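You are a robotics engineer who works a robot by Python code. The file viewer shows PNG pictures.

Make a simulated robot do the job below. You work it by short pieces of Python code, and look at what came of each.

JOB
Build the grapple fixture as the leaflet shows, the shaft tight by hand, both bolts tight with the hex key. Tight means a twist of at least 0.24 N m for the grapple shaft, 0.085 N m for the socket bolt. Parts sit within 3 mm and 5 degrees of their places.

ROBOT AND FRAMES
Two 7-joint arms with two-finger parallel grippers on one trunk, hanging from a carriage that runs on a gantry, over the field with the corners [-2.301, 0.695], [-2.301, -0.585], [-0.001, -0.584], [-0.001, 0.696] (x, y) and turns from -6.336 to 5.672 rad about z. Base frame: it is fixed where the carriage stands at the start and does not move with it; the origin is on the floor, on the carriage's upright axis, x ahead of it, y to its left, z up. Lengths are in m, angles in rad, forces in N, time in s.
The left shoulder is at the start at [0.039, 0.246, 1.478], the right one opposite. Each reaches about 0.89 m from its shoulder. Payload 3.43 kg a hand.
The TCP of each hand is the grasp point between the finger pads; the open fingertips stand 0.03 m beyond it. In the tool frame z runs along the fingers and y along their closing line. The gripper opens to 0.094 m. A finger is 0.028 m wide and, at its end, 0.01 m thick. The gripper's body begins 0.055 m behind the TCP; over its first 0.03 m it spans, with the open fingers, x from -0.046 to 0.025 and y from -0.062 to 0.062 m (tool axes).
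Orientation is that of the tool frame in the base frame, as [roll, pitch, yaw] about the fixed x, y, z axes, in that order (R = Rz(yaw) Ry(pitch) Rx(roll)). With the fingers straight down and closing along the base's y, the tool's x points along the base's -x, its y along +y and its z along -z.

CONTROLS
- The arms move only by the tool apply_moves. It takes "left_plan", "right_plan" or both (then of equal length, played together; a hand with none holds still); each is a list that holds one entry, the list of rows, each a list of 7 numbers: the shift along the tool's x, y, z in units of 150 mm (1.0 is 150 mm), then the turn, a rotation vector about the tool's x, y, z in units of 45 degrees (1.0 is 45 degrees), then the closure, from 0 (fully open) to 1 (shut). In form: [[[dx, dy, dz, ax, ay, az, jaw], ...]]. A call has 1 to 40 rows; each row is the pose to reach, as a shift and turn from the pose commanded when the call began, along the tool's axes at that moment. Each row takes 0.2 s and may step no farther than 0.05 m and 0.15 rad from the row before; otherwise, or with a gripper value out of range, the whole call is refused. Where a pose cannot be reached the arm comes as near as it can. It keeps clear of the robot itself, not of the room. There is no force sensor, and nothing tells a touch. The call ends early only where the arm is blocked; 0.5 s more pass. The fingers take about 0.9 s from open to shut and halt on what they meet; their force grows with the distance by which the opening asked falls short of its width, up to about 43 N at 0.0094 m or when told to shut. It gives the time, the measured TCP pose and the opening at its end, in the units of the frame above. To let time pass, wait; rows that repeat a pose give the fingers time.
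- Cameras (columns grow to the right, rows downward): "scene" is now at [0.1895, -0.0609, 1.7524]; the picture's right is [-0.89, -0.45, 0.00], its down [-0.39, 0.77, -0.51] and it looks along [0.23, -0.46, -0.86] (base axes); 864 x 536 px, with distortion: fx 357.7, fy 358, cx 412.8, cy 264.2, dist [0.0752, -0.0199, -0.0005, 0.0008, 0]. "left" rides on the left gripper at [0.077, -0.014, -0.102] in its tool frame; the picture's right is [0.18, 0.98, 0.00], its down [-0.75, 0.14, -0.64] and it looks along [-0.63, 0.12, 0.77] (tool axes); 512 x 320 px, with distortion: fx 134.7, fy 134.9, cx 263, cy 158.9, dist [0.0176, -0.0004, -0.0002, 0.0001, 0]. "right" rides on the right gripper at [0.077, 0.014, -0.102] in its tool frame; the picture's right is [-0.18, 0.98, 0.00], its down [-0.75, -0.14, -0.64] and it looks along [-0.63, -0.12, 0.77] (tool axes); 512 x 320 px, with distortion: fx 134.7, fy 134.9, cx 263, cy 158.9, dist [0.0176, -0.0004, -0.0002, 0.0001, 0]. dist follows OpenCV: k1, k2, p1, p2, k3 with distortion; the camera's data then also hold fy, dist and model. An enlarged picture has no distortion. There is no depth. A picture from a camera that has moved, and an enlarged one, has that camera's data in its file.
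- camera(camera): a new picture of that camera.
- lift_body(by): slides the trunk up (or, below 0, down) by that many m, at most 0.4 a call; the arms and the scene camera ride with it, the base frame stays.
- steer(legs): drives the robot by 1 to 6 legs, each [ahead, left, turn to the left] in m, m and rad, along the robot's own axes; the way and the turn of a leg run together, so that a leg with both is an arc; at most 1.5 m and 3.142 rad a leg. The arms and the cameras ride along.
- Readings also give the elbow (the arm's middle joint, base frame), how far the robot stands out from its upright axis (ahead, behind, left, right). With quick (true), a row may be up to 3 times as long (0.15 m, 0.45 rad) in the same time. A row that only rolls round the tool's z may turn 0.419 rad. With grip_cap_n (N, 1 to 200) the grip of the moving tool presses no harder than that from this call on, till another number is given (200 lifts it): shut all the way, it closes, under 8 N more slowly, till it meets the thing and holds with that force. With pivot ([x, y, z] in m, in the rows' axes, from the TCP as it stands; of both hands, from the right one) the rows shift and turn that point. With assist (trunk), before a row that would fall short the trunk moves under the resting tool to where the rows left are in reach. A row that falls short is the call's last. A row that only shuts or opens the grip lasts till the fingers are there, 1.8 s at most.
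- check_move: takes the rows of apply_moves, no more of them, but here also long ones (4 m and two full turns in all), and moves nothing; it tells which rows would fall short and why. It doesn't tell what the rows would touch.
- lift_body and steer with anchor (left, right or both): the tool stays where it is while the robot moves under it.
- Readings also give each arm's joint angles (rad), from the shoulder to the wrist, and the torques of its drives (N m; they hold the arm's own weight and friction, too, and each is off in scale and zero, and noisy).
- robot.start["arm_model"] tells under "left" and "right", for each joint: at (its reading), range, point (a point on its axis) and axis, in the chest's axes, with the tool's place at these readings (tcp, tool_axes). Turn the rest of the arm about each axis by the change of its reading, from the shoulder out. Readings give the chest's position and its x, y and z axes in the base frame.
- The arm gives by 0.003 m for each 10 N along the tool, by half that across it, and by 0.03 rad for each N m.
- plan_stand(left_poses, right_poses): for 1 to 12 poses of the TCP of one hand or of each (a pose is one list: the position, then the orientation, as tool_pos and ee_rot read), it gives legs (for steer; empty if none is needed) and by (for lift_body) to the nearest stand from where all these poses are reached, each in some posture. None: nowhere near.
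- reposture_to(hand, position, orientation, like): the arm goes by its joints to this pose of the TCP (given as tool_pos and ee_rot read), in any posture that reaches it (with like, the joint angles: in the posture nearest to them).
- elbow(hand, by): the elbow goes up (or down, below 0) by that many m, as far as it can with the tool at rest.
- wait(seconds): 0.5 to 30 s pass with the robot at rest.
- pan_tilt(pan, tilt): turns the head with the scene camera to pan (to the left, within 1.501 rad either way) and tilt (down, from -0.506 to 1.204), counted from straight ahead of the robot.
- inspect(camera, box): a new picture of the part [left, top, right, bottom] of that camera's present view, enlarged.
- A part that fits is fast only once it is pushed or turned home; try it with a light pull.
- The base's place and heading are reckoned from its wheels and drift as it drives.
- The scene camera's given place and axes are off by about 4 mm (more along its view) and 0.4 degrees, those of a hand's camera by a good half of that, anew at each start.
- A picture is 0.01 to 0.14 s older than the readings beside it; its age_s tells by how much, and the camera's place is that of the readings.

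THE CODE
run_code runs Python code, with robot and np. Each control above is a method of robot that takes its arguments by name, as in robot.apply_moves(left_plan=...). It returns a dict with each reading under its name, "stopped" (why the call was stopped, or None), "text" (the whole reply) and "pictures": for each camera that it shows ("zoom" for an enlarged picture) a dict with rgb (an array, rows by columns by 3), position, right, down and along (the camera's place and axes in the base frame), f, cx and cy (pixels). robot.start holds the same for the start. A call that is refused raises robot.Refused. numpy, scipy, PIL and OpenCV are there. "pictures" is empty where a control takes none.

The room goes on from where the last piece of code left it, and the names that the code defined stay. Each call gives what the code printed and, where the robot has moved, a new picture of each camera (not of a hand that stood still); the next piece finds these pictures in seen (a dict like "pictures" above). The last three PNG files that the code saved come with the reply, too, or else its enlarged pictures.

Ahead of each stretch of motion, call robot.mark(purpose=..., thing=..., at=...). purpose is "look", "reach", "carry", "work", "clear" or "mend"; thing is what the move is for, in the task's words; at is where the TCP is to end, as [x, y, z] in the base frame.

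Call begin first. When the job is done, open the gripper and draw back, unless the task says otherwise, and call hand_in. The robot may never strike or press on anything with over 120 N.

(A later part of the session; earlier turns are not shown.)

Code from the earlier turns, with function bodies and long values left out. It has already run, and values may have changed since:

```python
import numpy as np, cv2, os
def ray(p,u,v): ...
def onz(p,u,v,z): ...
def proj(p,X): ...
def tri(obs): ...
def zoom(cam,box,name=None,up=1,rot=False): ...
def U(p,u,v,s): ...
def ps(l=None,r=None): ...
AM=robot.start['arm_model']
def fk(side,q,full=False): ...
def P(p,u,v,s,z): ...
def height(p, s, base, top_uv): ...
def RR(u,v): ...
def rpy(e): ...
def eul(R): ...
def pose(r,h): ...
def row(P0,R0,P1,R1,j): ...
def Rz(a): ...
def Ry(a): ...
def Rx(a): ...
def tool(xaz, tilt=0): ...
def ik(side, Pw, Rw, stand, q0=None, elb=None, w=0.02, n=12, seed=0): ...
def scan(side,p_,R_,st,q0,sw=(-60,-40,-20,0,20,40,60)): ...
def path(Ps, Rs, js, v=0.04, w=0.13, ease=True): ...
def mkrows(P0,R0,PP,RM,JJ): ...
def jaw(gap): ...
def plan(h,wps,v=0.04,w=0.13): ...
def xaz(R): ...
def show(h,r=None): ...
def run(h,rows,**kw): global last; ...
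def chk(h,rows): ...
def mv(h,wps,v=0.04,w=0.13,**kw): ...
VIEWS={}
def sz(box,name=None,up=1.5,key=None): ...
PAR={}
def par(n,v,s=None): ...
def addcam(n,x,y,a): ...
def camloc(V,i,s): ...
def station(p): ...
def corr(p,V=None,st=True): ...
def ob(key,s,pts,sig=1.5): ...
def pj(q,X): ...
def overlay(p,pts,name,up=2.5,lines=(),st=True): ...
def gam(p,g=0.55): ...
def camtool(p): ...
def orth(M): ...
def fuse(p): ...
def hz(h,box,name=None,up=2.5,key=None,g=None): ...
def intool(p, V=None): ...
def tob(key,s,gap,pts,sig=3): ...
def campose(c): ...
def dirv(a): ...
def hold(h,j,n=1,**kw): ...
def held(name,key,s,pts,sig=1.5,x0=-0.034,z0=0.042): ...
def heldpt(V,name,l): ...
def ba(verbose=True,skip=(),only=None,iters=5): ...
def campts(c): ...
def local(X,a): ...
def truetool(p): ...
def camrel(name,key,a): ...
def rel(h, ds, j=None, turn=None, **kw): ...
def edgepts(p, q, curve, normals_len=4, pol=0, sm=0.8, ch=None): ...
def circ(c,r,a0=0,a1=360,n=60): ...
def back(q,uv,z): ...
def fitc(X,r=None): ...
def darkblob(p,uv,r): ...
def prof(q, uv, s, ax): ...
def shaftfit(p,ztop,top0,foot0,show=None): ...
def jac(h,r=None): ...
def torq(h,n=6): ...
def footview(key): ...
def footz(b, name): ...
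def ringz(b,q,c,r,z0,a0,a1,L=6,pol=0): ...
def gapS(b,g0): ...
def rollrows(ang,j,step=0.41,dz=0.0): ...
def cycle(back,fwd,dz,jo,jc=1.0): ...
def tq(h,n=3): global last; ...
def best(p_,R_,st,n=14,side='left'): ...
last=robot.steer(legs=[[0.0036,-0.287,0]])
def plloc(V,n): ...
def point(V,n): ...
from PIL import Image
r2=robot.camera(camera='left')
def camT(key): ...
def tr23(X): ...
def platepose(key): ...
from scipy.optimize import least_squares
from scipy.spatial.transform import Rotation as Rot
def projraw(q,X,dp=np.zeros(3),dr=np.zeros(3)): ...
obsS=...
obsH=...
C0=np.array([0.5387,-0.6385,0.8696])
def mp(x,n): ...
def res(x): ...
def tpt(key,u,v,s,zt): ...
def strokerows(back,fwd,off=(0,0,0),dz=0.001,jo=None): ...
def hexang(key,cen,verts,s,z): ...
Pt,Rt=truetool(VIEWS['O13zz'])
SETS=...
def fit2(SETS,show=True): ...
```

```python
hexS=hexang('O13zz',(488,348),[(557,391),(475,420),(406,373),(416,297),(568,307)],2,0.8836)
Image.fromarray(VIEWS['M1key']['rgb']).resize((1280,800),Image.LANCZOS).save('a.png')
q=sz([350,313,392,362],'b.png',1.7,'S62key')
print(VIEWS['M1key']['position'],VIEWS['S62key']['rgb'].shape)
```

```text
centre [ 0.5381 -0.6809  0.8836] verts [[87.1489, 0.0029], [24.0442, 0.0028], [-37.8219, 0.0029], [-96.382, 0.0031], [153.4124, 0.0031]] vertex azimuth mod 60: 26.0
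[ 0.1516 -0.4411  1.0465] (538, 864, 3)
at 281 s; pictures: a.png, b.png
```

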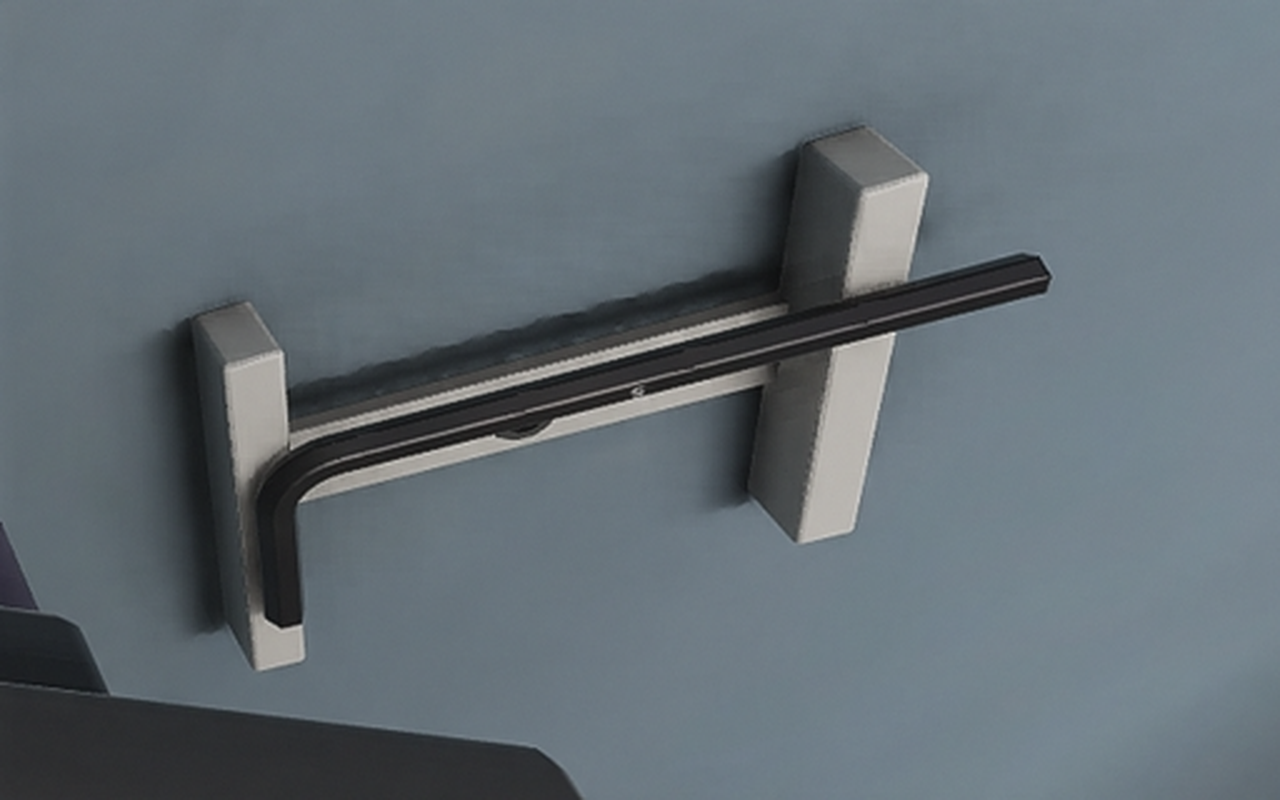

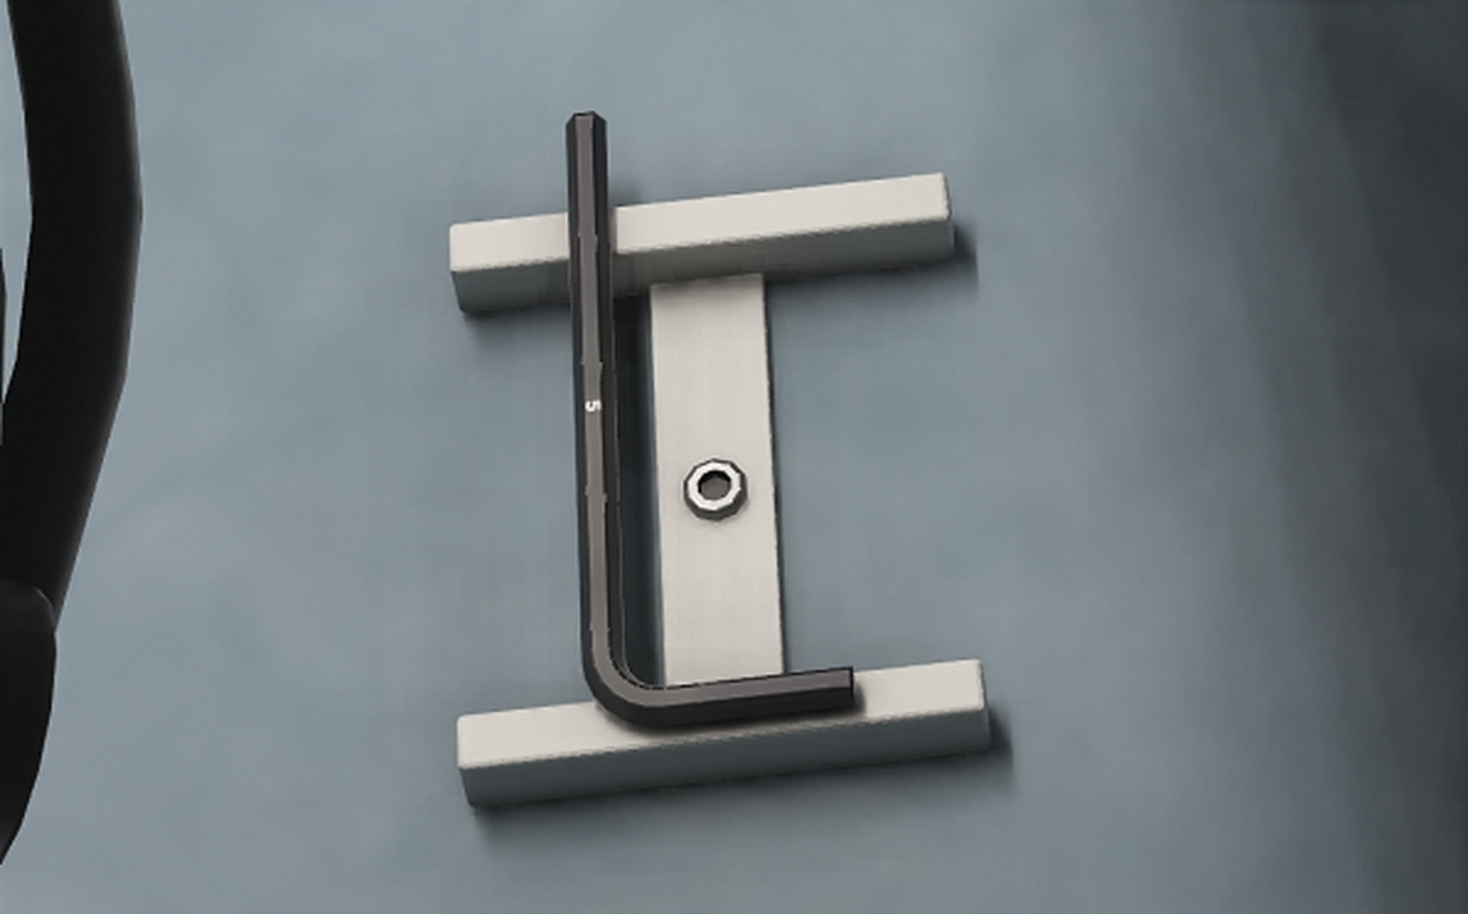

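```python
ob('O1key',2.5,{'kL':(790,127),'k5':(541,450),'kS':(553,657),'wNE':(218,626),'wSE':(644,627),'wSW':(617,661),'wNW':(198,659),'eNE':(535,205),'eSE':(1076,208),'eSW':(1030,262),'eNW':(496,260)})
ob('N1key',2.5,{'k5':(755,512),'kS':(351,257),'wSW':(233,238),'wNW':(753,151),'wNE':(776,209),'wSE':(271,290),'rs':(663,433)})
ob('M1key',2.5,{'kL':(1037,273),'k5':(638,391),'kS':(283,621),'wNW':(226,365),'wNE':(285,350),'wSW':(256,671),'wSE':(305,660),'eNW':(862,190),'eNE':(929,172),'eSW':(798,544),'eSE':(854,531)})
ob('S62key',1.7,{'kL':(586,123),'k5':(593,406),'kS':(854,689),'wNE':(458,716),'wSE':(981,658),'wSW':(986,708),'wNW':(459,768),'eNE':(450,225),'eSE':(946,172),'eSW':(949,219),'eNW':(450,271),'rs':(715,486)})
ba(verbose=False)
for n in ['kL','k5','kS','wNW','wNE','wSW','wSE','eNW','eNE','eSW','eSE','rs']: print(n,point(PAR,n))
print('zt',PAR['zt'])
q=corr(VIEWS['S62key'])
for uv in [(586,123),(599,640),(700,703),(854,689)]: print(P(q,uv[0],uv[1],1.7,point(PAR,'kL')[2]))
for uv in [(651,285),(763,274),(664,685),(783,672)]: print(P(q,uv[0],uv[1],1.7,0.854))
```

```text
rms 0.69 worst [('O1key', 'kS', array([-3.3,  1.8])), ('S62key', 'kS', array([ 3. , -1.9])), ('O1key', 'wNE', array([ 2.3, -0.3])), ('M1', ('pl', ('b', 1, -1)), array([-1.6,  0.6]))]
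kL [ 0.3027 -0.663   0.8659]
k5 [ 0.2557 -0.6631  0.8684]
kS [ 0.2107 -0.6967  0.8662]
wNW [ 0.2071 -0.6434  0.8627]
wNE [ 0.2146 -0.6434  0.8627]
wSW [ 0.2073 -0.713   0.8628]
wSE [ 0.2146 -0.7129  0.8626]
eNW [ 0.2827 -0.6433  0.8628]
eNE [ 0.2903 -0.6435  0.8624]
eSW [ 0.2829 -0.7129  0.8629]
eSE [ 0.2904 -0.7128  0.8625]
rs [ 0.2484 -0.6782  0.8561]
zt 0.8506902419949018
[ 0.3027 -0.6631  0.8659]
[ 0.2217 -0.6627  0.8659]
[ 0.2109 -0.6757  0.8659]
[ 0.2105 -0.6961  0.8659]
[ 0.2825 -0.6703  0.854 ]
[ 0.2824 -0.686   0.854 ]
[ 0.2205 -0.6701  0.854 ]
[ 0.2205 -0.6861  0.854 ]
at 281 s; pictures: none, as the robot has not moved
```

```python
for j_ in robot.start['arm_model']['left']['joints'] if 'joints' in robot.start['arm_model']['left'] else []: print(j_)
print(AM['left'] if 'left' in AM else AM)
TH=65.0
e_t=np.array([np.cos(np.radians(TH)),0,np.sin(np.radians(TH))])
exit_t=np.array([-0.0066,0,0.030]); LK=0.035
K_t=exit_t+LK*e_t; print('K_t',K_t)
kL=np.array([0.3027,-0.6630,0.8655])
Rp=tool(0,TH); Pp=kL-Rp@K_t; print('pick',Pp,Rp)
BN=np.array([0.5386,-0.5966,0.8836]); BS=np.array([0.5388,-0.6806,0.8838])
def keypose(B,phi,h=0.0):
    R=tool(phi,TH-90); return B+[0,0,h]-R@K_t,R
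print(keypose(BN,115), keypose(BN,115)[1]@e_t)
def pl6(p,R): return [float(v) for v in list(p)+list(eul(R))]
poses=[pl6(Pp,Rp),pl6(Pp+[0,0,0.05],Rp)]+[pl6(*keypose(B,f)) for B in (BN,BS) for f in (116,80,45)]
for sub in (poses[:2],poses[2:],poses):
    try: print(robot.plan_stand(left_poses=sub)['text'][:400])
    except Exception as ex: print('err',ex)
```

```text
{'at': [0.57561, -0.23422, -0.50964, 1.37323, 0.23544, -1.99334, 0.33388], 'range': [[-1.15192, 2.96706], [-0.40143, 2.56563], [-2.56563, 2.56563], [0.03491, 2.51327], [-1.46608, 1.46608], [-2.00713, 2.00713], [-3.00197, 3.00197]], 'point': [[0.04, 0.1732, 0.0], [0.04, 0.2462, 0.0], [0.0938, 0.2226, -0.0829], [0.2404, 0.1527, -0.2586], [0.468, 0.0039, -0.1742], [0.5354, -0.0194, -0.1421], [0.5354, -0.0194, -0.1971]], 'axis': [[0.0, -1.0, 0.0], [0.8388, 0.0, 0.5444], [-0.5295, 0.2321, 0.8159], [-0.5195, -0.8491, -0.0956], [-0.3877, 0.1345, 0.9119], [-0.3276, -0.9448, 0.0001], [-0.0002, 0.0001, 1.0]], 'slides': [False, False, False, False, False, False, False], 'tcp': [0.5354, -0.0195, -0.3321], 'tool_axes': [[-1.0, 0.0, -0.0002], [0.0, 1.0, -0.0001], [0.0002, -0.0001, -1.0]]}
K_t [0.0082 0.     0.0617]
pick [ 0.2433 -0.663   0.8842] [[ 0.4226  0.      0.9063]
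 [ 0.     -1.      0.    ]
 [ 0.9063  0.     -0.4226]]
(array([ 0.5307, -0.5797,  0.943 ]), array([[-0.383 ,  0.9063,  0.1786],
       [ 0.8214,  0.4226, -0.383 ],
       [-0.4226,  0.    , -0.9063]])) [-0.  0. -1.]
legs: []
by: 0.0
legs: [[0.0031, 0.1695, 0.0]]
by: 0.0
legs: None
by: None
at 281 s; pictures: scene
```

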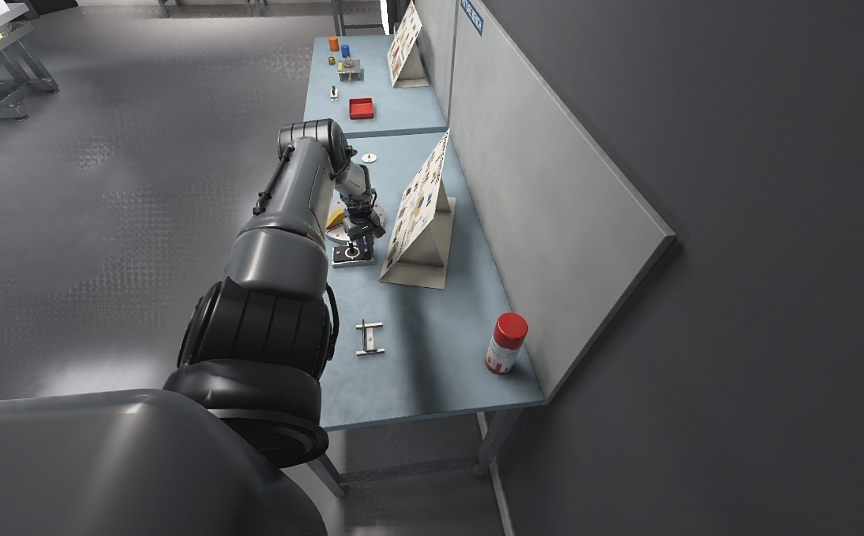

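```python
M=robot.start['arm_model']['left']
QA=np.array(M['at']); PT=np.array(M['point']); AX=np.array(M['axis']); AX/=np.linalg.norm(AX,axis=1)[:,None]
LO=np.array(M['range'])[:,0]; HI=np.array(M['range'])[:,1]
T0p=np.array(M['tcp']); T0R=np.array(M['tool_axes']).T
def FK(q,cp=None,cR=None):
    cp=np.array(last['chest position']) if cp is None else cp
    cR=np.array(last['chest axes']).T if cR is None else cR
    R=np.eye(3); t=np.zeros(3); pts=[]; axs=[]
    for i in range(7):
        p=R@PT[i]+t; a=R@AX[i]; pts.append(cp+cR@p); axs.append(cR@a)
        Ri=Rot.from_rotvec(a*(q[i]-QA[i])).as_matrix()
        R=Ri@R; t=Ri@(t-p)+p
    return cp+cR@(R@T0p+t),cR@R@T0R,np.array(pts),np.array(axs)
qn=np.array(last['left_joint angles'])
Pf,Rf,pts,_=FK(qn); print(Pf,pose(last,'left')[0],np.round(pts,3))
def IK(Pw,Rw,q0,cp=None,cR=None,wq=0.002,mar=0.03):
    def f(q):
        p,R,_,_=FK(q,cp,cR)
        return np.r_[(p-Pw)*5,Rot.from_matrix(R@Rw.T).as_rotvec(),wq*(q-q0)]
    s=least_squares(f,np.clip(q0,LO+mar+1e-3,HI-mar-1e-3),bounds=(LO+mar,HI-mar))
    return s.x,np.linalg.norm(s.fun[:6])
def allIK(Pw,Rw,cp=None,n=25):
    rng=np.random.default_rng(0); out=[]
    for i in range(n):
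        q,e=IK(Pw,Rw,rng.uniform(LO,HI),cp,wq=1e-4)
        if e<2e-3: out.append((q,FK(q,cp)[2][3]))
    return out
for q,el in sorted(allIK(Pp,Rp),key=lambda a:a[1][1]): print(np.round(q,2),np.round(el,2))
```

```text
[ 0.5393 -0.6805  0.9101] [ 0.5372 -0.6814  0.9099] [[-0.118 -0.618  1.387]
 [-0.046 -0.622  1.387]
 [ 0.056 -0.628  1.389]
 [ 0.293 -0.646  1.363]
 [ 0.491 -0.682  1.162]
 [ 0.539 -0.68   1.1  ]
 [ 0.539 -0.68   1.045]]
[ 0.42  1.24 -2.08  1.94  0.64 -1.84 -0.46] [ 0.26 -0.68  1.26]
[ 0.3   1.27 -1.93  1.95  0.51 -1.83 -0.39] [ 0.27 -0.67  1.26]
[ 0.29  1.27 -1.9   1.95  0.49 -1.83 -0.38] [ 0.27 -0.66  1.26]
[-0.21  1.29 -1.24  1.97  0.03 -1.81 -0.14] [ 0.27 -0.62  1.26]
[ 2.92  1.86  1.91  1.97  0.02 -1.81 -0.13] [ 0.27 -0.62  1.26]
[ 2.69  1.9   2.24  1.96 -0.25 -1.81  0.01] [ 0.27 -0.6   1.26]
[ 2.66  1.91  2.28  1.96 -0.3  -1.82  0.04] [ 0.27 -0.59  1.26]
[-0.71  0.98 -0.35  1.9  -1.05 -1.9   0.42] [ 0.24 -0.53  1.22]
[-0.72  0.89 -0.24  1.87 -1.25 -1.95  0.52] [ 0.22 -0.51  1.2 ]
[-0.64 -0.37  0.51  1.92  0.88 -0.24 -2.8 ] [-0.15 -0.45  1.11]
[-0.75 -0.1   0.22  1.89  1.18 -0.39 -2.66] [-0.06 -0.41  1.12]
[-0.78  0.17 -0.02  1.84  1.44 -0.55 -2.55] [ 0.02 -0.41  1.13]
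at 281 s; pictures: none, as the robot has not moved
```

```python
for B,nm in ((BN,'N'),(BS,'S')):
    for phi in (176,146,116,90,70,56):
        p,R=keypose(B,phi,-0.003)
        sols=[(q,el) for q,el in allIK(p,R,n=14) if q[0]<1.5 and q[2]<0.5]
        sols.sort(key=lambda a:a[1][1])
        print(nm,phi,len(sols))
        for q,el in (sols[:1]+sols[len(sols)//2:len(sols)//2+1]+sols[-1:] if sols else []): print('    ',np.round(q,2),np.round(el,2))
```

```text
N 176 4
     [-0.69  1.82 -1.29  1.47  0.36 -0.14 -2.96] [ 0.29 -0.68  1.42]
     [-0.65  1.82 -1.32  1.47  0.35 -0.14 -2.97] [ 0.29 -0.68  1.43]
     [ 0.54  1.87 -2.08  1.48  0.03 -0.09  2.97] [ 0.29 -0.59  1.44]
N 146 2
     [-1.12  1.73 -1.12  1.3   0.81 -0.15  2.92] [ 0.29 -0.67  1.39]
     [-0.84  1.71 -1.34  1.31  0.76 -0.12  2.87] [ 0.29 -0.66  1.39]
     [-0.84  1.71 -1.34  1.31  0.76 -0.12  2.87] [ 0.29 -0.66  1.39]
N 116 2
     [-1.05  1.53 -1.18  0.98  1.03  0.09  2.5 ] [ 0.29 -0.61  1.36]
     [-1.08  1.53 -1.15  0.98  1.03  0.09  2.5 ] [ 0.29 -0.61  1.36]
     [-1.08  1.53 -1.15  0.98  1.03  0.09  2.5 ] [ 0.29 -0.61  1.36]
N 90 2
     [-1.12  1.27 -0.74  0.59  1.    0.65  2.09] [ 0.28 -0.54  1.31]
     [-0.74  1.06 -1.03  0.07  1.18  0.83  2.36] [ 0.24 -0.52  1.24]
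     [-0.74  1.06 -1.03  0.07  1.18  0.83  2.36] [ 0.24 -0.52  1.24]
N 70 3
     [-0.66  1.07 -0.65  0.08  0.68  1.32  1.54] [ 0.25 -0.55  1.23]
     [-1.11  1.2   0.11  0.51 -0.44  1.12  0.54] [ 0.28 -0.54  1.31]
     [-1.11  1.2  -0.27  0.51  0.44  1.12  1.31] [ 0.27 -0.53  1.3 ]
N 56 0
S 176 5
     [-0.63  1.87 -1.1   1.47  0.11 -0.09 -2.97] [ 0.28 -0.69  1.44]
     [-0.63  1.87 -1.1   1.47  0.11 -0.09 -2.97] [ 0.28 -0.69  1.44]
     [ 0.51  1.83 -1.81  1.47 -0.21 -0.11  2.97] [ 0.29 -0.6   1.43]
S 146 2
     [-0.95  1.84 -1.08  1.37  0.6  -0.1   2.92] [ 0.29 -0.7   1.41]
     [-0.48  1.8  -1.37  1.39  0.47 -0.04  2.79] [ 0.29 -0.66  1.42]
     [-0.48  1.8  -1.37  1.39  0.47 -0.04  2.79] [ 0.29 -0.66  1.42]
S 116 2
     [-1.12  1.68 -0.99  1.1   0.89  0.1   2.51] [ 0.29 -0.66  1.38]
     [-0.86  1.67 -1.2   1.12  0.85  0.13  2.47] [ 0.29 -0.65  1.38]
     [-0.86  1.67 -1.2   1.12  0.85  0.13  2.47] [ 0.29 -0.65  1.38]
S 90 3
     [-0.19  1.41 -2.05  0.57  1.19  0.29  2.43] [ 0.29 -0.61  1.31]
     [-1.07  1.47 -0.82  0.77  0.92  0.53  2.12] [ 0.29 -0.6   1.34]
     [-1.08  1.47 -0.82  0.77  0.92  0.53  2.12] [ 0.29 -0.6   1.34]
S 70 2
     [-1.07  1.34 -0.37  0.62  0.51  1.    1.47] [ 0.28 -0.57  1.32]
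     [-1.11  1.34 -0.31  0.64  0.46  1.    1.43] [ 0.28 -0.57  1.32]
     [-1.11  1.34 -0.31  0.64  0.46  1.    1.43] [ 0.28 -0.57  1.32]
S 56 3
     [-0.35  1.17 -0.93  0.09  0.4   1.39  1.21] [ 0.26 -0.6   1.23]
     [-0.71  1.32 -0.5   0.45 -0.03  1.23  0.82] [ 0.28 -0.59  1.29]
     [-0.69  1.31 -0.59  0.43  0.17  1.23  1.  ] [ 0.28 -0.59  1.29]
at 281 s; pictures: none, as the robot has not moved
```

```python
q=corr(VIEWS['S43']); Pt3,Rt3=truetool(VIEWS['M3'])
def onx(q,u,v,s,x):
    A=np.array([q['right'],q['down'],q['along']]).T
    d=A@np.array([((u+.5)/s-.5-q['cx'])/q['f'],((v+.5)/s-.5-q['cy'])/q['f'],1]); o=np.array(q['position'])
    return o+d*(x-o[0])/d[0]
for nm,uv in dict(boxlow=(700,308),boxtop=(690,155),ring=(638,140),body=(622,350),jawrail=(628,400)).items():
    print(nm,[np.round(Rt3.T@(onx(q,uv[0],uv[1],1.5,x)-Pt3),3).tolist() for x in (0.50,0.52,0.538)])
P0,R0=pose(last,'left'); j=jaw(0.018)
pre=Pp+[0,0,0.022]
wps=[(P0+[0,0,0.03],R0,j),(P0+[-0.025,0.006,0.062],tool(-145),j),(np.array([0.43,-0.655,1.0]),tool(-95,5),j),(np.array([0.34,-0.655,0.995]),tool(-40,28),j),(np.array([0.275,-0.662,0.96]),tool(-6,57),j),(pre+[0.002,0,0.018],Rp,j),(pre,Rp,j)]
rows=plan('left',wps,v=0.035,w=0.145); print(len(rows))
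x=chk('left',rows); print(x['text'][:800])
def rowposes(rows,P0,R0):
    return [(P0+R0@(np.array(r[:3])*0.15),R0@Rot.from_rotvec(np.array(r[3:6])*np.pi/4).as_matrix()) for r in rows]
qq=qn.copy()
for p,R in rowposes(rows,P0,R0):
    qq,e=IK(p,R,qq); cam=p+R@np.array([0.077,-0.014,-0.102])
    print(np.round(p,3),np.round(qq,2),round(e,4),'cam',np.round(cam,3),'wrist',np.round(p-0.19*R[:,2],3))
```

```text
boxlow [[-0.046, -0.038, -0.082], [-0.045, -0.018, -0.064], [-0.043, 0.0, -0.048]]
boxtop [[-0.05, -0.038, -0.137], [-0.048, -0.018, -0.12], [-0.047, 0.0, -0.106]]
ring [[-0.037, -0.038, -0.143], [-0.035, -0.018, -0.127], [-0.033, -0.0, -0.113]]
body [[-0.023, -0.038, -0.069], [-0.021, -0.018, -0.05], [-0.018, -0.0, -0.034]]
jawrail [[-0.022, -0.038, -0.049], [-0.02, -0.018, -0.03], [-0.018, -0.0, -0.013]]
24
24 rows: left hand would fall short: row 21, 22, 23, 24 (row 21: joint 5 at its end (1 is at the shoulder); short by 0.013 m and 0.122 rad; another posture of the arm reaches the last pose; with assist the robot looks for a place from which the rows are in reach)
left hand would fall short: row 21, 22, 23, 24 (row 21: joint 5 at its end (1 is at the shoulder); short by 0.013 m and 0.122 rad; another posture of the arm reaches the last pose; with assist the robot looks for a place from which the rows are in reach)
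[ 0.537 -0.681  0.932] [-0.46  1.68 -1.1   1.01 -0.01  0.66 -2.66] 0.0 cam [ 0.471 -0.723  1.034] wrist [ 0.537 -0.681  1.122]
[ 0.528 -0.679  0.959] [-0.39  1.78 -1.24  1.14  0.09  0.63 -2.48] 0.0 cam [ 0.467 -0.728  1.061] wrist [ 0.528 -0.679  1.149]
[ 0.509 -0.675  0.974] [-0.32  1.86 -1.34  1.27  0.12  0.57 -2.32] 0.0 cam [ 0.456 -0.732  1.076] wrist [ 0.509 -0.674  1.164]
[ 0.495 -0.67   0.981] [-0.26  1.9  -1.4   1.35  0.14  0.54 -2.18] 0.0 cam [ 0.451 -0.733  1.085] wrist [ 0.496 -0.667  1.171]
[ 0.481 -0.666  0.988] [-0.21  1.94 -1.46  1.43  0.15  0.51 -2.05] 0.0 cam [ 0.447 -0.733  1.093] wrist [ 0.483 -0.66   1.178]
[ 0.467 -0.662  0.993] [-0.16  1.97 -1.51  1.5   0.16  0.48 -1.92] 0.0 cam [ 0.444 -0.731  1.099] wrist [ 0.47  -0.653  1.183]
[ 0.454 -0.658  0.997] [-0.11  2.   -1.55  1.56  0.16  0.45 -1.8 ] 0.0 cam [ 0.442 -0.729  1.104] wrist [ 0.457 -0.647  1.187]
[ 0.441 -0.656  0.999] [-0.07  2.03 -1.58  1.62  0.16  0.41 -1.67] 0.0 cam [ 0.44  -0.726  1.107] wrist [ 0.444 -0.642  1.189]
[ 0.428 -0.655  1.   ] [-0.03  2.05 -1.61  1.68  0.17  0.37 -1.55] 0.0 cam [ 0.437 -0.723  1.109] wrist [ 0.429 -0.637  1.189]
[ 0.416 -0.655  1.   ] [ 0.03  2.07 -1.67  1.75  0.21  0.28 -1.45] 0.0 cam [ 0.43  -0.715  1.112] wrist [ 0.409 -0.628  1.188]
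[ 0.403 -0.655  1.   ] [ 0.08  2.08 -1.72  1.82  0.25  0.18 -1.35] 0.0 cam [ 0.423 -0.707  1.115] wrist [ 0.388 -0.619  1.185]
[ 0.39  -0.655  0.999] [ 0.12  2.09 -1.77  1.89  0.3   0.08 -1.25] 0.0 cam [ 0.414 -0.698  1.118] wrist [ 0.366 -0.612  1.182]
[ 0.378 -0.655  0.998] [ 0.16  2.1  -1.82  1.96  0.34 -0.03 -1.17] 0.0 cam [ 0.403 -0.688  1.12 ] wrist [ 0.343 -0.606  1.178]
[ 0.365 -0.655  0.997] [ 0.19  2.1  -1.86  2.02  0.37 -0.14 -1.08] 0.0 cam [ 0.392 -0.678  1.121] wrist [ 0.32  -0.601  1.174]
[ 0.353 -0.655  0.996] [ 0.22  2.09 -1.91  2.08  0.42 -0.26 -1.01] 0.0 cam [ 0.379 -0.668  1.121] wrist [ 0.297 -0.599  1.169]
[ 0.341 -0.655  0.995] [ 0.25  2.08 -1.95  2.14  0.46 -0.38 -0.93] 0.0 cam [ 0.365 -0.658  1.121] wrist [ 0.273 -0.598  1.163]
[ 0.329 -0.655  0.993] [ 0.28  2.04 -1.99  2.2   0.54 -0.59 -0.93] 0.0 cam [ 0.343 -0.651  1.121] wrist [ 0.242 -0.6    1.152]
[ 0.318 -0.657  0.989] [ 0.31  1.96 -2.04  2.24  0.66 -0.8  -0.95] 0.0 cam [ 0.32  -0.647  1.117] wrist [ 0.212 -0.606  1.138]
[ 0.308 -0.658  0.983] [ 0.32  1.84 -2.08  2.25  0.86 -1.01 -1.02] 0.0 cam [ 0.297 -0.644  1.11 ] wrist [ 0.183 -0.615  1.12 ]
[ 0.296 -0.66   0.975] [ 0.29  1.65 -2.11  2.22  1.3  -1.22 -1.27] 0.0 cam [ 0.272 -0.643  1.1  ] wrist [ 0.156 -0.626  1.099]
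[ 0.282 -0.662  0.965] [ 0.74  1.54 -2.54  2.18  1.44 -1.4  -1.31] 0.0742 cam [ 0.246 -0.643  1.087] wrist [ 0.129 -0.639  1.075]
[ 0.261 -0.663  0.948] [ 0.97  1.53 -2.54  2.2   0.2  -1.71 -0.2 ] 0.0001 cam [ 0.212 -0.646  1.066] wrist [ 0.097 -0.653  1.042]
[ 0.245 -0.663  0.922] [ 0.67  1.32 -2.34  2.08  0.61 -1.87 -0.42] 0.0 cam [ 0.185 -0.649  1.035] wrist [ 0.073 -0.663  1.002]
[ 0.243 -0.663  0.906] [ 0.6   1.27 -2.29  2.02  0.68 -1.87 -0.46] 0.0 cam [ 0.183 -0.649  1.019] wrist [ 0.071 -0.663  0.986]
at 281 s; pictures: scene
```

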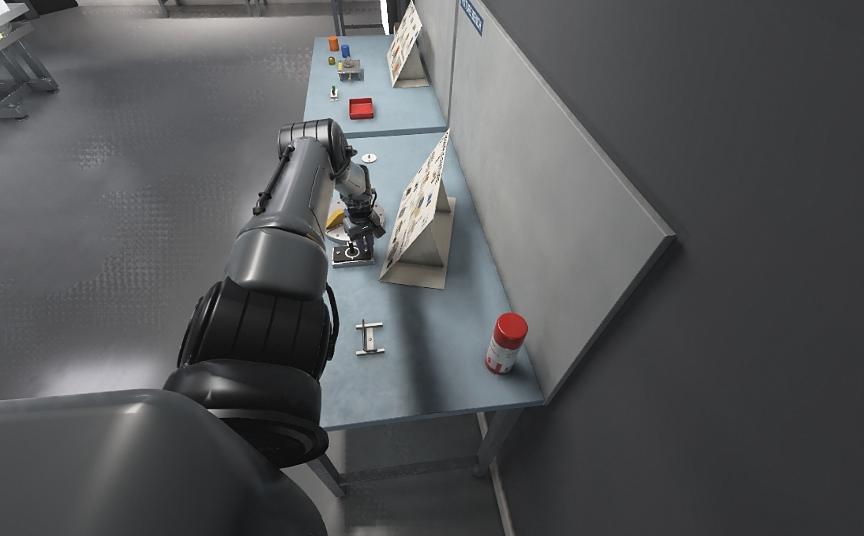

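```python
def tt(az,tilt,d=0.0):
    return Rz(d)@Ry(-tilt)@Rz(-d)@tool(az)
print(np.round(tt(0,65)-Rp,4))
def trial(wps,v=0.035,w=0.145,sh=False):
    rows=plan('left',wps,v=v,w=w); x=chk('left',rows); print(len(rows),x['text'][:260])
    if sh:
        qq=np.array(last['left_joint angles']); P0,R0=pose(last,'left')
        for p,R in rowposes(rows,P0,R0):
            qq,e=IK(p,R,qq); print(np.round(p,3),np.round(qq,2),round(e,4))
    return rows,('short' not in x['text'])
wps=[(P0+[0,0,0.03],R0,j),(P0+[-0.025,0.006,0.062],tool(-145),j),(np.array([0.43,-0.655,0.995]),tt(-90,8),j),(np.array([0.34,-0.655,0.985]),tt(-30,30),j),(np.array([0.275,-0.662,0.955]),tt(-2,56),j),(pre+[0.002,0,0.018],Rp,j),(pre,Rp,j)]
rows,ok=trial(wps,sh=True)
```

```text
[[0. 0. 0.]
 [0. 0. 0.]
 [0. 0. 0.]]
25 rows: left hand would fall short: row 24, 25 (row 24: the arm would meet the robot's body; short by 0.017 m and 0.052 rad; another posture of the arm reaches the last pose; with assist the robot looks for a place from which the rows are in reach)
25 left hand would fall short: row 24, 25 (row 24: the arm would meet the robot's body; short by 0.017 m and 0.052 rad; another posture of the arm reaches the last pose; with assist the robot looks for a place from which the rows are in reach)
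[ 0.537 -0.681  0.931] [-0.46  1.68 -1.1   1.01 -0.01  0.66 -2.66] 0.0
[ 0.529 -0.679  0.958] [-0.39  1.78 -1.24  1.13  0.08  0.63 -2.49] 0.0
[ 0.51  -0.675  0.973] [-0.33  1.86 -1.33  1.27  0.11  0.57 -2.33] 0.0
[ 0.497 -0.671  0.979] [-0.28  1.9  -1.38  1.36  0.12  0.5  -2.2 ] 0.0
[ 0.485 -0.667  0.984] [-0.24  1.94 -1.42  1.45  0.12  0.44 -2.08] 0.0
[ 0.473 -0.663  0.988] [-0.2   1.98 -1.45  1.53  0.11  0.38 -1.96] 0.0
[ 0.462 -0.66   0.991] [-0.16  2.01 -1.48  1.59  0.09  0.32 -1.84] 0.0
[ 0.45  -0.657  0.993] [-0.13  2.03 -1.49  1.66  0.07  0.26 -1.71] 0.0
[ 0.439 -0.655  0.995] [-0.1   2.05 -1.5   1.72  0.04  0.21 -1.59] 0.0
[ 0.428 -0.655  0.995] [-0.08  2.07 -1.51  1.78  0.01  0.14 -1.46] 0.0
[ 0.416 -0.655  0.995] [-0.04  2.08 -1.53  1.84  0.02  0.04 -1.35] 0.0
[ 0.405 -0.655  0.994] [-0.01  2.09 -1.56  1.91  0.02 -0.06 -1.23] 0.0
[ 0.394 -0.655  0.993] [ 0.02  2.09 -1.57  1.97  0.02 -0.17 -1.11] 0.0
[ 0.383 -0.655  0.992] [ 0.04  2.09 -1.58  2.02  0.01 -0.27 -0.99] 0.0
[ 0.372 -0.655  0.99 ] [ 0.06  2.09 -1.59  2.07 -0.02 -0.38 -0.86] 0.0
[ 0.361 -0.655  0.989] [ 0.09  2.07 -1.58  2.12 -0.06 -0.49 -0.72] 0.0
[ 0.349 -0.655  0.987] [ 0.11  2.05 -1.57  2.16 -0.12 -0.6  -0.56] 0.0
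[ 0.337 -0.655  0.984] [ 0.13  2.02 -1.57  2.2  -0.18 -0.73 -0.41] 0.0
[ 0.325 -0.656  0.981] [ 0.15  1.97 -1.59  2.24 -0.18 -0.91 -0.3 ] 0.0
[ 0.312 -0.658  0.976] [ 0.19  1.89 -1.61  2.26 -0.24 -1.1  -0.15] 0.0
[ 0.299 -0.66   0.969] [ 0.44  1.78 -1.76  2.25 -0.59 -1.29  0.19] 0.0
[ 0.284 -0.661  0.96 ] [ 1.19  1.81 -2.54  2.24 -0.13 -1.49 -0.23] 0.0001
[ 0.262 -0.663  0.946] [ 0.88  1.5  -2.49  2.18  0.53 -1.71 -0.45] 0.0
[ 0.245 -0.663  0.922] [ 0.72  1.3  -2.41  2.07  0.67 -1.87 -0.45] 0.0
[ 0.243 -0.663  0.906] [ 0.65  1.25 -2.36  2.02  0.74 -1.87 -0.49] 0.0
at 281 s; pictures: scene
```

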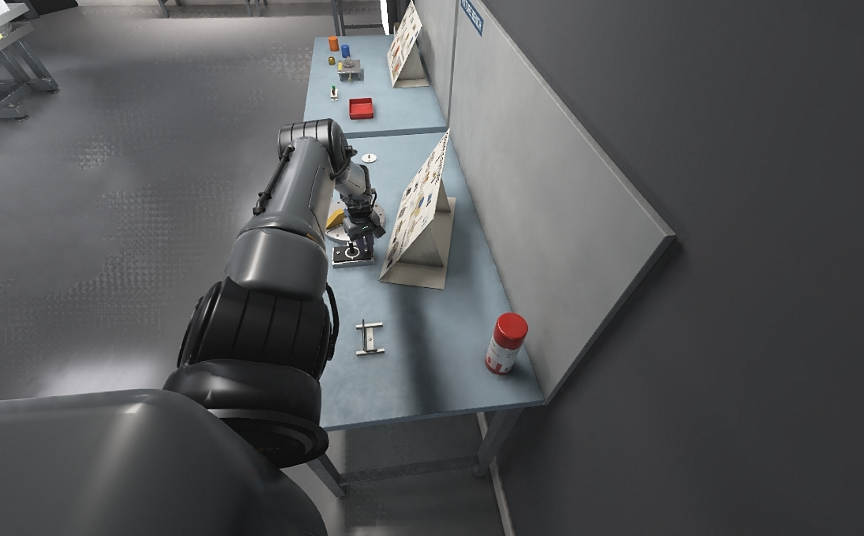

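```python
def setgrip(th,hk=-0.0195,L=0.035):
    global TH,e_t,K_t,Rp,Pp
    TH=th; c,s_=np.cos(np.radians(th)),np.sin(np.radians(th))
    e_t=np.array([c,0,s_]); K_t=np.array([(hk+0.03*c)/s_,0,0.03])+L*e_t
    Rp=tool(0,th); Pp=kL-Rp@K_t
def chain(poses):
    P0,R0=pose(last,'left'); rows=[]; prev=np.zeros(3)
    for p,R in poses:
        rv=Rot.from_matrix(R0.T@R).as_rotvec(); n=np.linalg.norm(rv)
        if n>1e-6:
            alt=rv-2*np.pi*rv/n
            if np.linalg.norm(alt-prev)<np.linalg.norm(rv-prev): rv=alt
        prev=rv
        rows.append([float(v) for v in list(R0.T@(p-P0)/0.15)+list(rv/(np.pi/4))+[0.8]])
    return rows
for th in (60,57,54):
    setgrip(th); pre=Pp+[0,0,0.022]
    go=[(P0+[0,0,0.03],R0),(P0+[-0.025,0.006,0.062],tool(-145)),(np.array([0.43,-0.655,0.995]),tt(-90,8)),(np.array([0.34,-0.655,0.98]),tt(-30,30)),(np.array([0.275,-0.662,0.945]),tt(-2,th-6)),(pre+[0.002,0,0.015],Rp),(pre,Rp),(Pp,Rp),(Pp+[-0.004,0,-0.002],Rp)]
    x=robot.check_move(left_plan=[chain(go)]); print(th,np.round(Pp,4),x['text'][:300])
    go2=go[:-1]+[(Pp+[0.005,0,0.04],Rp),(np.array([0.32,-0.645,0.98]),tt(40,45)),(np.array([0.42,-0.62,1.0]),tt(120,38)),keypose(BN,175,0.03),keypose(BN,175,-0.003),keypose(BN,150,-0.003),keypose(BN,125,-0.003),keypose(BN,100,-0.003),keypose(BN,100,0.03),keypose(BS,150,0.06),keypose(BS,176,0.02),keypose(BS,176,-0.003),keypose(BS,140,-0.003),keypose(BS,100,-0.003)]
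    x=robot.check_move(left_plan=[chain(go2)]); print(len(go2),x['text'][:400])
```

```text
60 [ 0.2443 -0.663   0.885 ] left hand would fall short: row 5, 6, 7 (row 5: joint 3 at its end (1 is at the shoulder); short by 0.008 m and 0.07 rad; another posture of the arm reaches the last pose; with assist the robot looks for a place from which the rows are in reach)
22 left hand would fall short: row 5, 6, 7, 10, 11, 12, 13, 14, 15, 16, 17, 18, 19, 20, 21, 22 (row 5: joint 3 at its end (1 is at the shoulder); short by 0.008 m and 0.07 rad; another posture of the arm reaches the last pose; with assist the robot looks for a place from which the rows are in reach)
57 [ 0.2446 -0.663   0.885 ] left hand would fall short: row 5 (row 5: the arm can't take that pose from this posture; short by 0.011 m and 0.087 rad; another posture of the arm reaches the last pose; with assist the robot looks for a place from which the rows are in reach)
22 left hand would fall short: row 5 (row 5: the arm can't take that pose from this posture; short by 0.011 m and 0.087 rad; another posture of the arm reaches the last pose; with assist the robot looks for a place from which the rows are in reach)
54 [ 0.2448 -0.663   0.885 ] left hand would fall short: row 6 (row 6: joint 5 at its end (1 is at the shoulder); short by 0.034 m and 0.105 rad; another posture of the arm reaches the last pose; with assist the robot looks for a place from which the rows are in reach)
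22 left hand would fall short: row 6 (row 6: joint 5 at its end (1 is at the shoulder); short by 0.034 m and 0.105 rad; another posture of the arm reaches the last pose; with assist the robot looks for a place from which the rows are in reach)
at 281 s; pictures: scene
```

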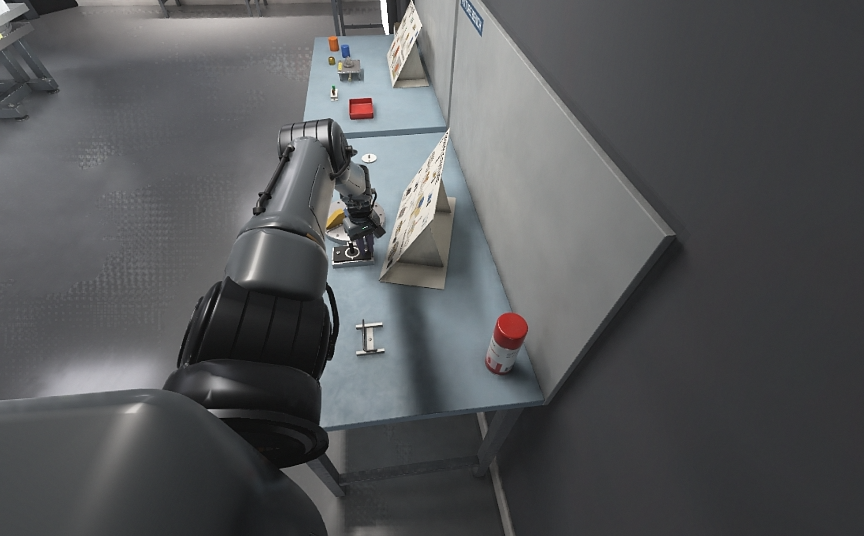

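```python
cp0=np.array(last['chest position'])
def seq(th,dx,dz,show=True):
    setgrip(th); cp=cp0+[dx,0,dz]
    q0=np.array([-0.2,1.3,-1.3,2.0,0.0,-1.3,-0.1])
    out=[]
    q,e=IK(Pp,Rp,q0,cp); out.append(('pick',q,e))
    for nm,B in (('N',BN),('S',BS)):
        q=np.array([0.3,1.8,-1.9,1.4,0.0,-0.1,2.9])
        for phi in (176,146,116,96):
            p,R=keypose(B,phi,-0.003); q,e=IK(p,R,q,cp,mar=0.01); out.append((f'{nm}{phi}',q,e))
    print('th',th,'dx',dx,'dz',dz)
    for nm,q,e in out: print('  ',nm,np.round(q,2),round(e,3),np.round(FK(q,cp)[2][3],2))
seq(58,-0.11,-0.13); seq(58,-0.07,0.0); seq(62,-0.2,0)
r=robot.camera(camera='right'); Image.fromarray(r['pictures']['right']['rgb']).resize((1024,640)).save('a.png')
```

```text
th 58 dx -0.11 dz -0.13
   pick [ 0.89  1.98 -2.11  2.23 -0.33 -1.37 -0.09] 0.0 [ 0.17 -0.54  1.31]
   N176 [ 0.34  2.   -1.88  1.29  0.03  0.13  2.99] 0.0 [ 0.17 -0.59  1.36]
   N146 [ 0.55  1.93 -2.28  1.1   0.52  0.3   2.67] 0.0 [ 0.17 -0.57  1.33]
   N116 [ 1.33  2.   -2.56  0.73  0.3   0.86  1.92] 0.0 [ 0.17 -0.51  1.26]
   N96 [ 1.64  1.95 -2.56  0.44 -0.25  1.17  1.14] 0.072 [ 0.17 -0.53  1.22]
   S176 [ 0.31  1.97 -1.6   1.28 -0.23  0.11  2.94] 0.0 [ 0.17 -0.61  1.35]
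   S146 [ 0.37  1.94 -1.9   1.18  0.29  0.28  2.61] 0.0 [ 0.17 -0.59  1.34]
   S116 [ 1.03  1.87 -2.43  0.8   0.46  0.72  2.17] 0.0 [ 0.18 -0.56  1.28]
   S96 [ 1.64  1.84 -2.56  0.47 -0.22  1.11  1.27] 0.031 [ 0.18 -0.57  1.23]
th 58 dx -0.07 dz 0.0
   pick [-0.81  1.4  -0.64  1.93  0.17 -1.48 -0.31] 0.0 [ 0.22 -0.6   1.32]
   N176 [ 0.75  1.77 -2.31  1.23  0.06 -0.07  2.99] 0.0 [ 0.22 -0.59  1.4 ]
   N146 [ 0.2   1.54 -2.39  0.97  0.78 -0.1   2.99] 0.0 [ 0.22 -0.62  1.35]
   N116 [-0.79  1.09 -0.75  0.21  0.84  0.73  2.4 ] 0.0 [ 0.18 -0.53  1.25]
   N96 [-0.74  1.11 -0.22  0.18 -0.    1.16  1.25] 0.055 [ 0.19 -0.55  1.25]
   S176 [ 0.49  1.72 -1.86  1.22 -0.14 -0.08  2.99] 0.0 [ 0.22 -0.62  1.4 ]
   S146 [ 0.35  1.66 -2.07  1.1   0.43  0.05  2.73] 0.0 [ 0.22 -0.62  1.39]
   S116 [-0.5   1.29 -1.54  0.36  0.99  0.3   2.77] 0.0 [ 0.2  -0.58  1.28]
   S96 [-0.5   1.18 -0.45  0.18  0.    1.12  1.35] 0.01 [ 0.19 -0.59  1.25]
th 62 dx -0.2 dz 0
   pick [-0.21  1.51 -1.24  1.63 -0.23 -1.2   0.12] 0.0 [ 0.09 -0.64  1.33]
   N176 [ 1.01  1.65 -2.56  0.82 -0.06  0.22  2.99] 0.321 [ 0.09 -0.62  1.37]
   N146 [-0.56  1.2  -0.57  0.18 -0.    0.64  2.2 ] 0.209 [ 0.07 -0.59  1.25]
   N116 [-0.66  1.18 -0.36  0.18 -0.    0.79  1.65] 0.37 [ 0.07 -0.57  1.26]
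   N96 [-0.7   1.19 -0.34  0.18 -0.    0.88  1.35] 0.493 [ 0.07 -0.57  1.26]
   S176 [ 0.07  1.26 -1.51  0.18 -0.1   0.52  2.99] 0.133 [ 0.07 -0.65  1.25]
   S146 [-0.24  1.25 -0.95  0.18 -0.    0.6   2.34] 0.192 [ 0.07 -0.62  1.25]
   S116 [-0.4   1.24 -0.64  0.18 -0.    0.75  1.75] 0.341 [ 0.07 -0.61  1.26]
   S96 [-0.45  1.25 -0.6   0.18 -0.    0.85  1.44] 0.463 [ 0.07 -0.61  1.26]
at 281 s; pictures: a.png
```

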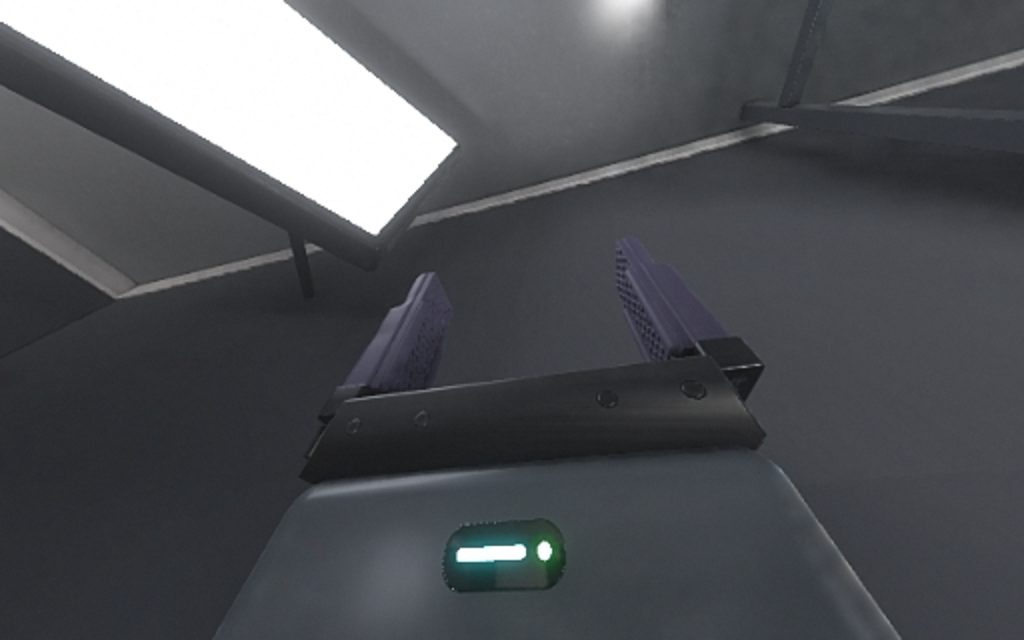

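```python
def rayraw(p,u,v):
    import cv2
    K=np.array([[p['f'],0,p['cx']],[0,p.get('fy',p['f']),p['cy']],[0,0,1.]])
    xy=cv2.undistortPoints(np.array([[[u,v]]],float),K,np.array(p.get('dist',[0,0,0,0,0]),float))[0,0]
    d=np.array(p['right'])*xy[0]+np.array(p['down'])*xy[1]+np.array(p['along']); return np.array(p['position']),d/np.linalg.norm(d)
pr=r['pictures']['right']; plft=r2['pictures']['left']
for z in (0.75,0.85):
    print(z,[np.round(o+d*(z-o[2])/d[2],2).tolist() for o,d in [rayraw(pr,228,73),rayraw(pr,188,118),rayraw(pr,143,0),rayraw(pr,0,12)]],[np.round(o+d*(z-o[2])/d[2],2).tolist() for o,d in [rayraw(plft,57,139),rayraw(plft,165,171),rayraw(plft,110,247)]])
setgrip(65,hk=-0.0187,L=0.038); print(Pp,K_t)
P0,R0=pose(last,'left'); j=jaw(0.018)
stage=Pp+[0.2,0,0.065]
wps=[(P0+[0,0,0.03],R0,j),(P0+[-0.02,0.006,0.062],tool(-145),j),(np.array([0.47,-0.655,0.995]),tt(-90,12),j),(np.array([0.45,-0.658,0.98]),tt(-35,38),j),(stage,Rp,j)]
rows,ok=trial(wps,sh=True)
```

```text
0.75 [[-0.73, -0.83, 0.75], [-0.9, -0.91, 0.75], [-0.84, -0.68, 0.75], [-1.13, -0.63, 0.75]] [[-0.32, -0.42, 0.75], [-0.19, -0.58, 0.75], [-0.89, -0.9, 0.75]]
0.85 [[-0.7, -0.82, 0.85], [-0.83, -0.88, 0.85], [-0.79, -0.71, 0.85], [-1.0, -0.67, 0.85]] [[-0.13, -0.43, 0.85], [-0.05, -0.53, 0.85], [-0.48, -0.72, 0.85]]
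[ 0.2403 -0.663   0.8842] [0.0094 0.     0.0644]
23 rows: every row is in reach
23 every row is in reach
[ 0.537 -0.681  0.932] [-0.46  1.68 -1.1   1.01 -0.01  0.66 -2.66] 0.0
[ 0.53  -0.679  0.959] [-0.39  1.78 -1.24  1.13  0.09  0.63 -2.48] 0.0
[ 0.515 -0.675  0.973] [-0.32  1.85 -1.33  1.24  0.12  0.58 -2.32] 0.0
[ 0.506 -0.671  0.979] [-0.27  1.89 -1.39  1.33  0.13  0.51 -2.19] 0.0
[ 0.498 -0.667  0.984] [-0.23  1.93 -1.43  1.41  0.13  0.44 -2.06] 0.0
[ 0.49  -0.663  0.989] [-0.19  1.96 -1.46  1.48  0.11  0.37 -1.94] 0.0
[ 0.484 -0.66   0.992] [-0.15  1.98 -1.49  1.54  0.1   0.31 -1.82] 0.0
[ 0.478 -0.657  0.994] [-0.12  2.   -1.5   1.59  0.07  0.25 -1.7 ] 0.0
[ 0.473 -0.655  0.995] [-0.1   2.02 -1.51  1.63  0.03  0.19 -1.57] 0.0
[ 0.469 -0.655  0.995] [-0.06  2.03 -1.52  1.68  0.01  0.12 -1.45] 0.0
[ 0.465 -0.655  0.994] [-0.03  2.04 -1.55  1.73  0.02  0.02 -1.33] 0.0
[ 0.462 -0.655  0.993] [ 0.01  2.04 -1.57  1.77  0.03 -0.09 -1.22] 0.0
[ 0.459 -0.656  0.991] [ 0.03  2.03 -1.59  1.81  0.02 -0.19 -1.1 ] 0.0
[ 0.457 -0.656  0.989] [ 0.06  2.02 -1.6   1.84  0.   -0.3  -0.98] 0.0
[ 0.454 -0.657  0.986] [ 0.09  2.01 -1.6   1.87 -0.03 -0.41 -0.86] 0.0
[ 0.452 -0.657  0.983] [ 0.12  1.99 -1.6   1.88 -0.08 -0.51 -0.72] 0.0
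[ 0.45  -0.658  0.98 ] [ 0.15  1.96 -1.6   1.9  -0.15 -0.6  -0.57] 0.0
[ 0.448 -0.659  0.976] [ 0.17  1.93 -1.63  1.91 -0.11 -0.74 -0.48] 0.0
[ 0.446 -0.66   0.971] [ 0.18  1.88 -1.65  1.91 -0.08 -0.88 -0.38] 0.0
[ 0.444 -0.66   0.965] [ 0.2   1.82 -1.68  1.9  -0.08 -1.01 -0.26] 0.0
[ 0.442 -0.662  0.959] [ 0.24  1.76 -1.7   1.88 -0.12 -1.14 -0.12] 0.0
[ 0.441 -0.662  0.952] [ 0.31  1.7  -1.74  1.84 -0.24 -1.24  0.06] 0.0
[ 0.44  -0.663  0.949] [ 0.36  1.67 -1.76  1.82 -0.35 -1.29  0.2 ] 0.0
at 281 s; pictures: scene
```

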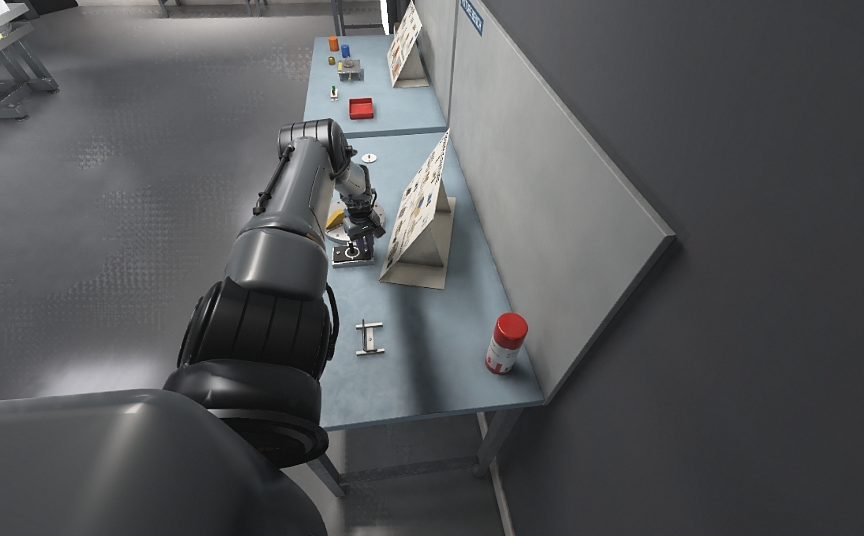

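```python
robot.mark(purpose='reach',thing='hex key',at=[0.240,-0.663,0.884])
run('left',rows)
def steerw(dx,dy=0.0,**kw):
    global last
    h=last['robot x, y, heading'][2]
    a=dx*np.cos(h)+dy*np.sin(h); l=-dx*np.sin(h)+dy*np.cos(h)
    last=robot.steer(legs=[[float(a),float(l),0.0]],**kw); print(last['robot x, y, heading'],last['stopped'],pose(last,'left')[0],last['time_s'])
steerw(-0.2)
q=hz('left',[205,40,325,165],'a.png',3,'K1',g=0.8)
print(truetool(VIEWS['K1']))
```

```text
left P [ 0.4408 -0.6639  0.9489] xaz 0.06 z [ 0.9057  0.0075 -0.4239] gap 0.0166 | q [ 0.32  1.66 -1.73  1.81 -0.38 -1.28  0.22] elb [ 0.29 -0.63  1.38] chest [-0.2895, -0.5695, 1.3869] t 286.5 stopped None
[-0.4875, -0.5686, -1.619] None [ 0.2446 -0.6632  0.9489] 288.4
(array([ 0.2438, -0.6627,  0.9482]), array([[ 0.4246,  0.0048,  0.9054],
       [-0.0008, -1.    ,  0.0057],
       [ 0.9054, -0.0032, -0.4245]]))
at 288 s; pictures: scene, right, left, a.png
```

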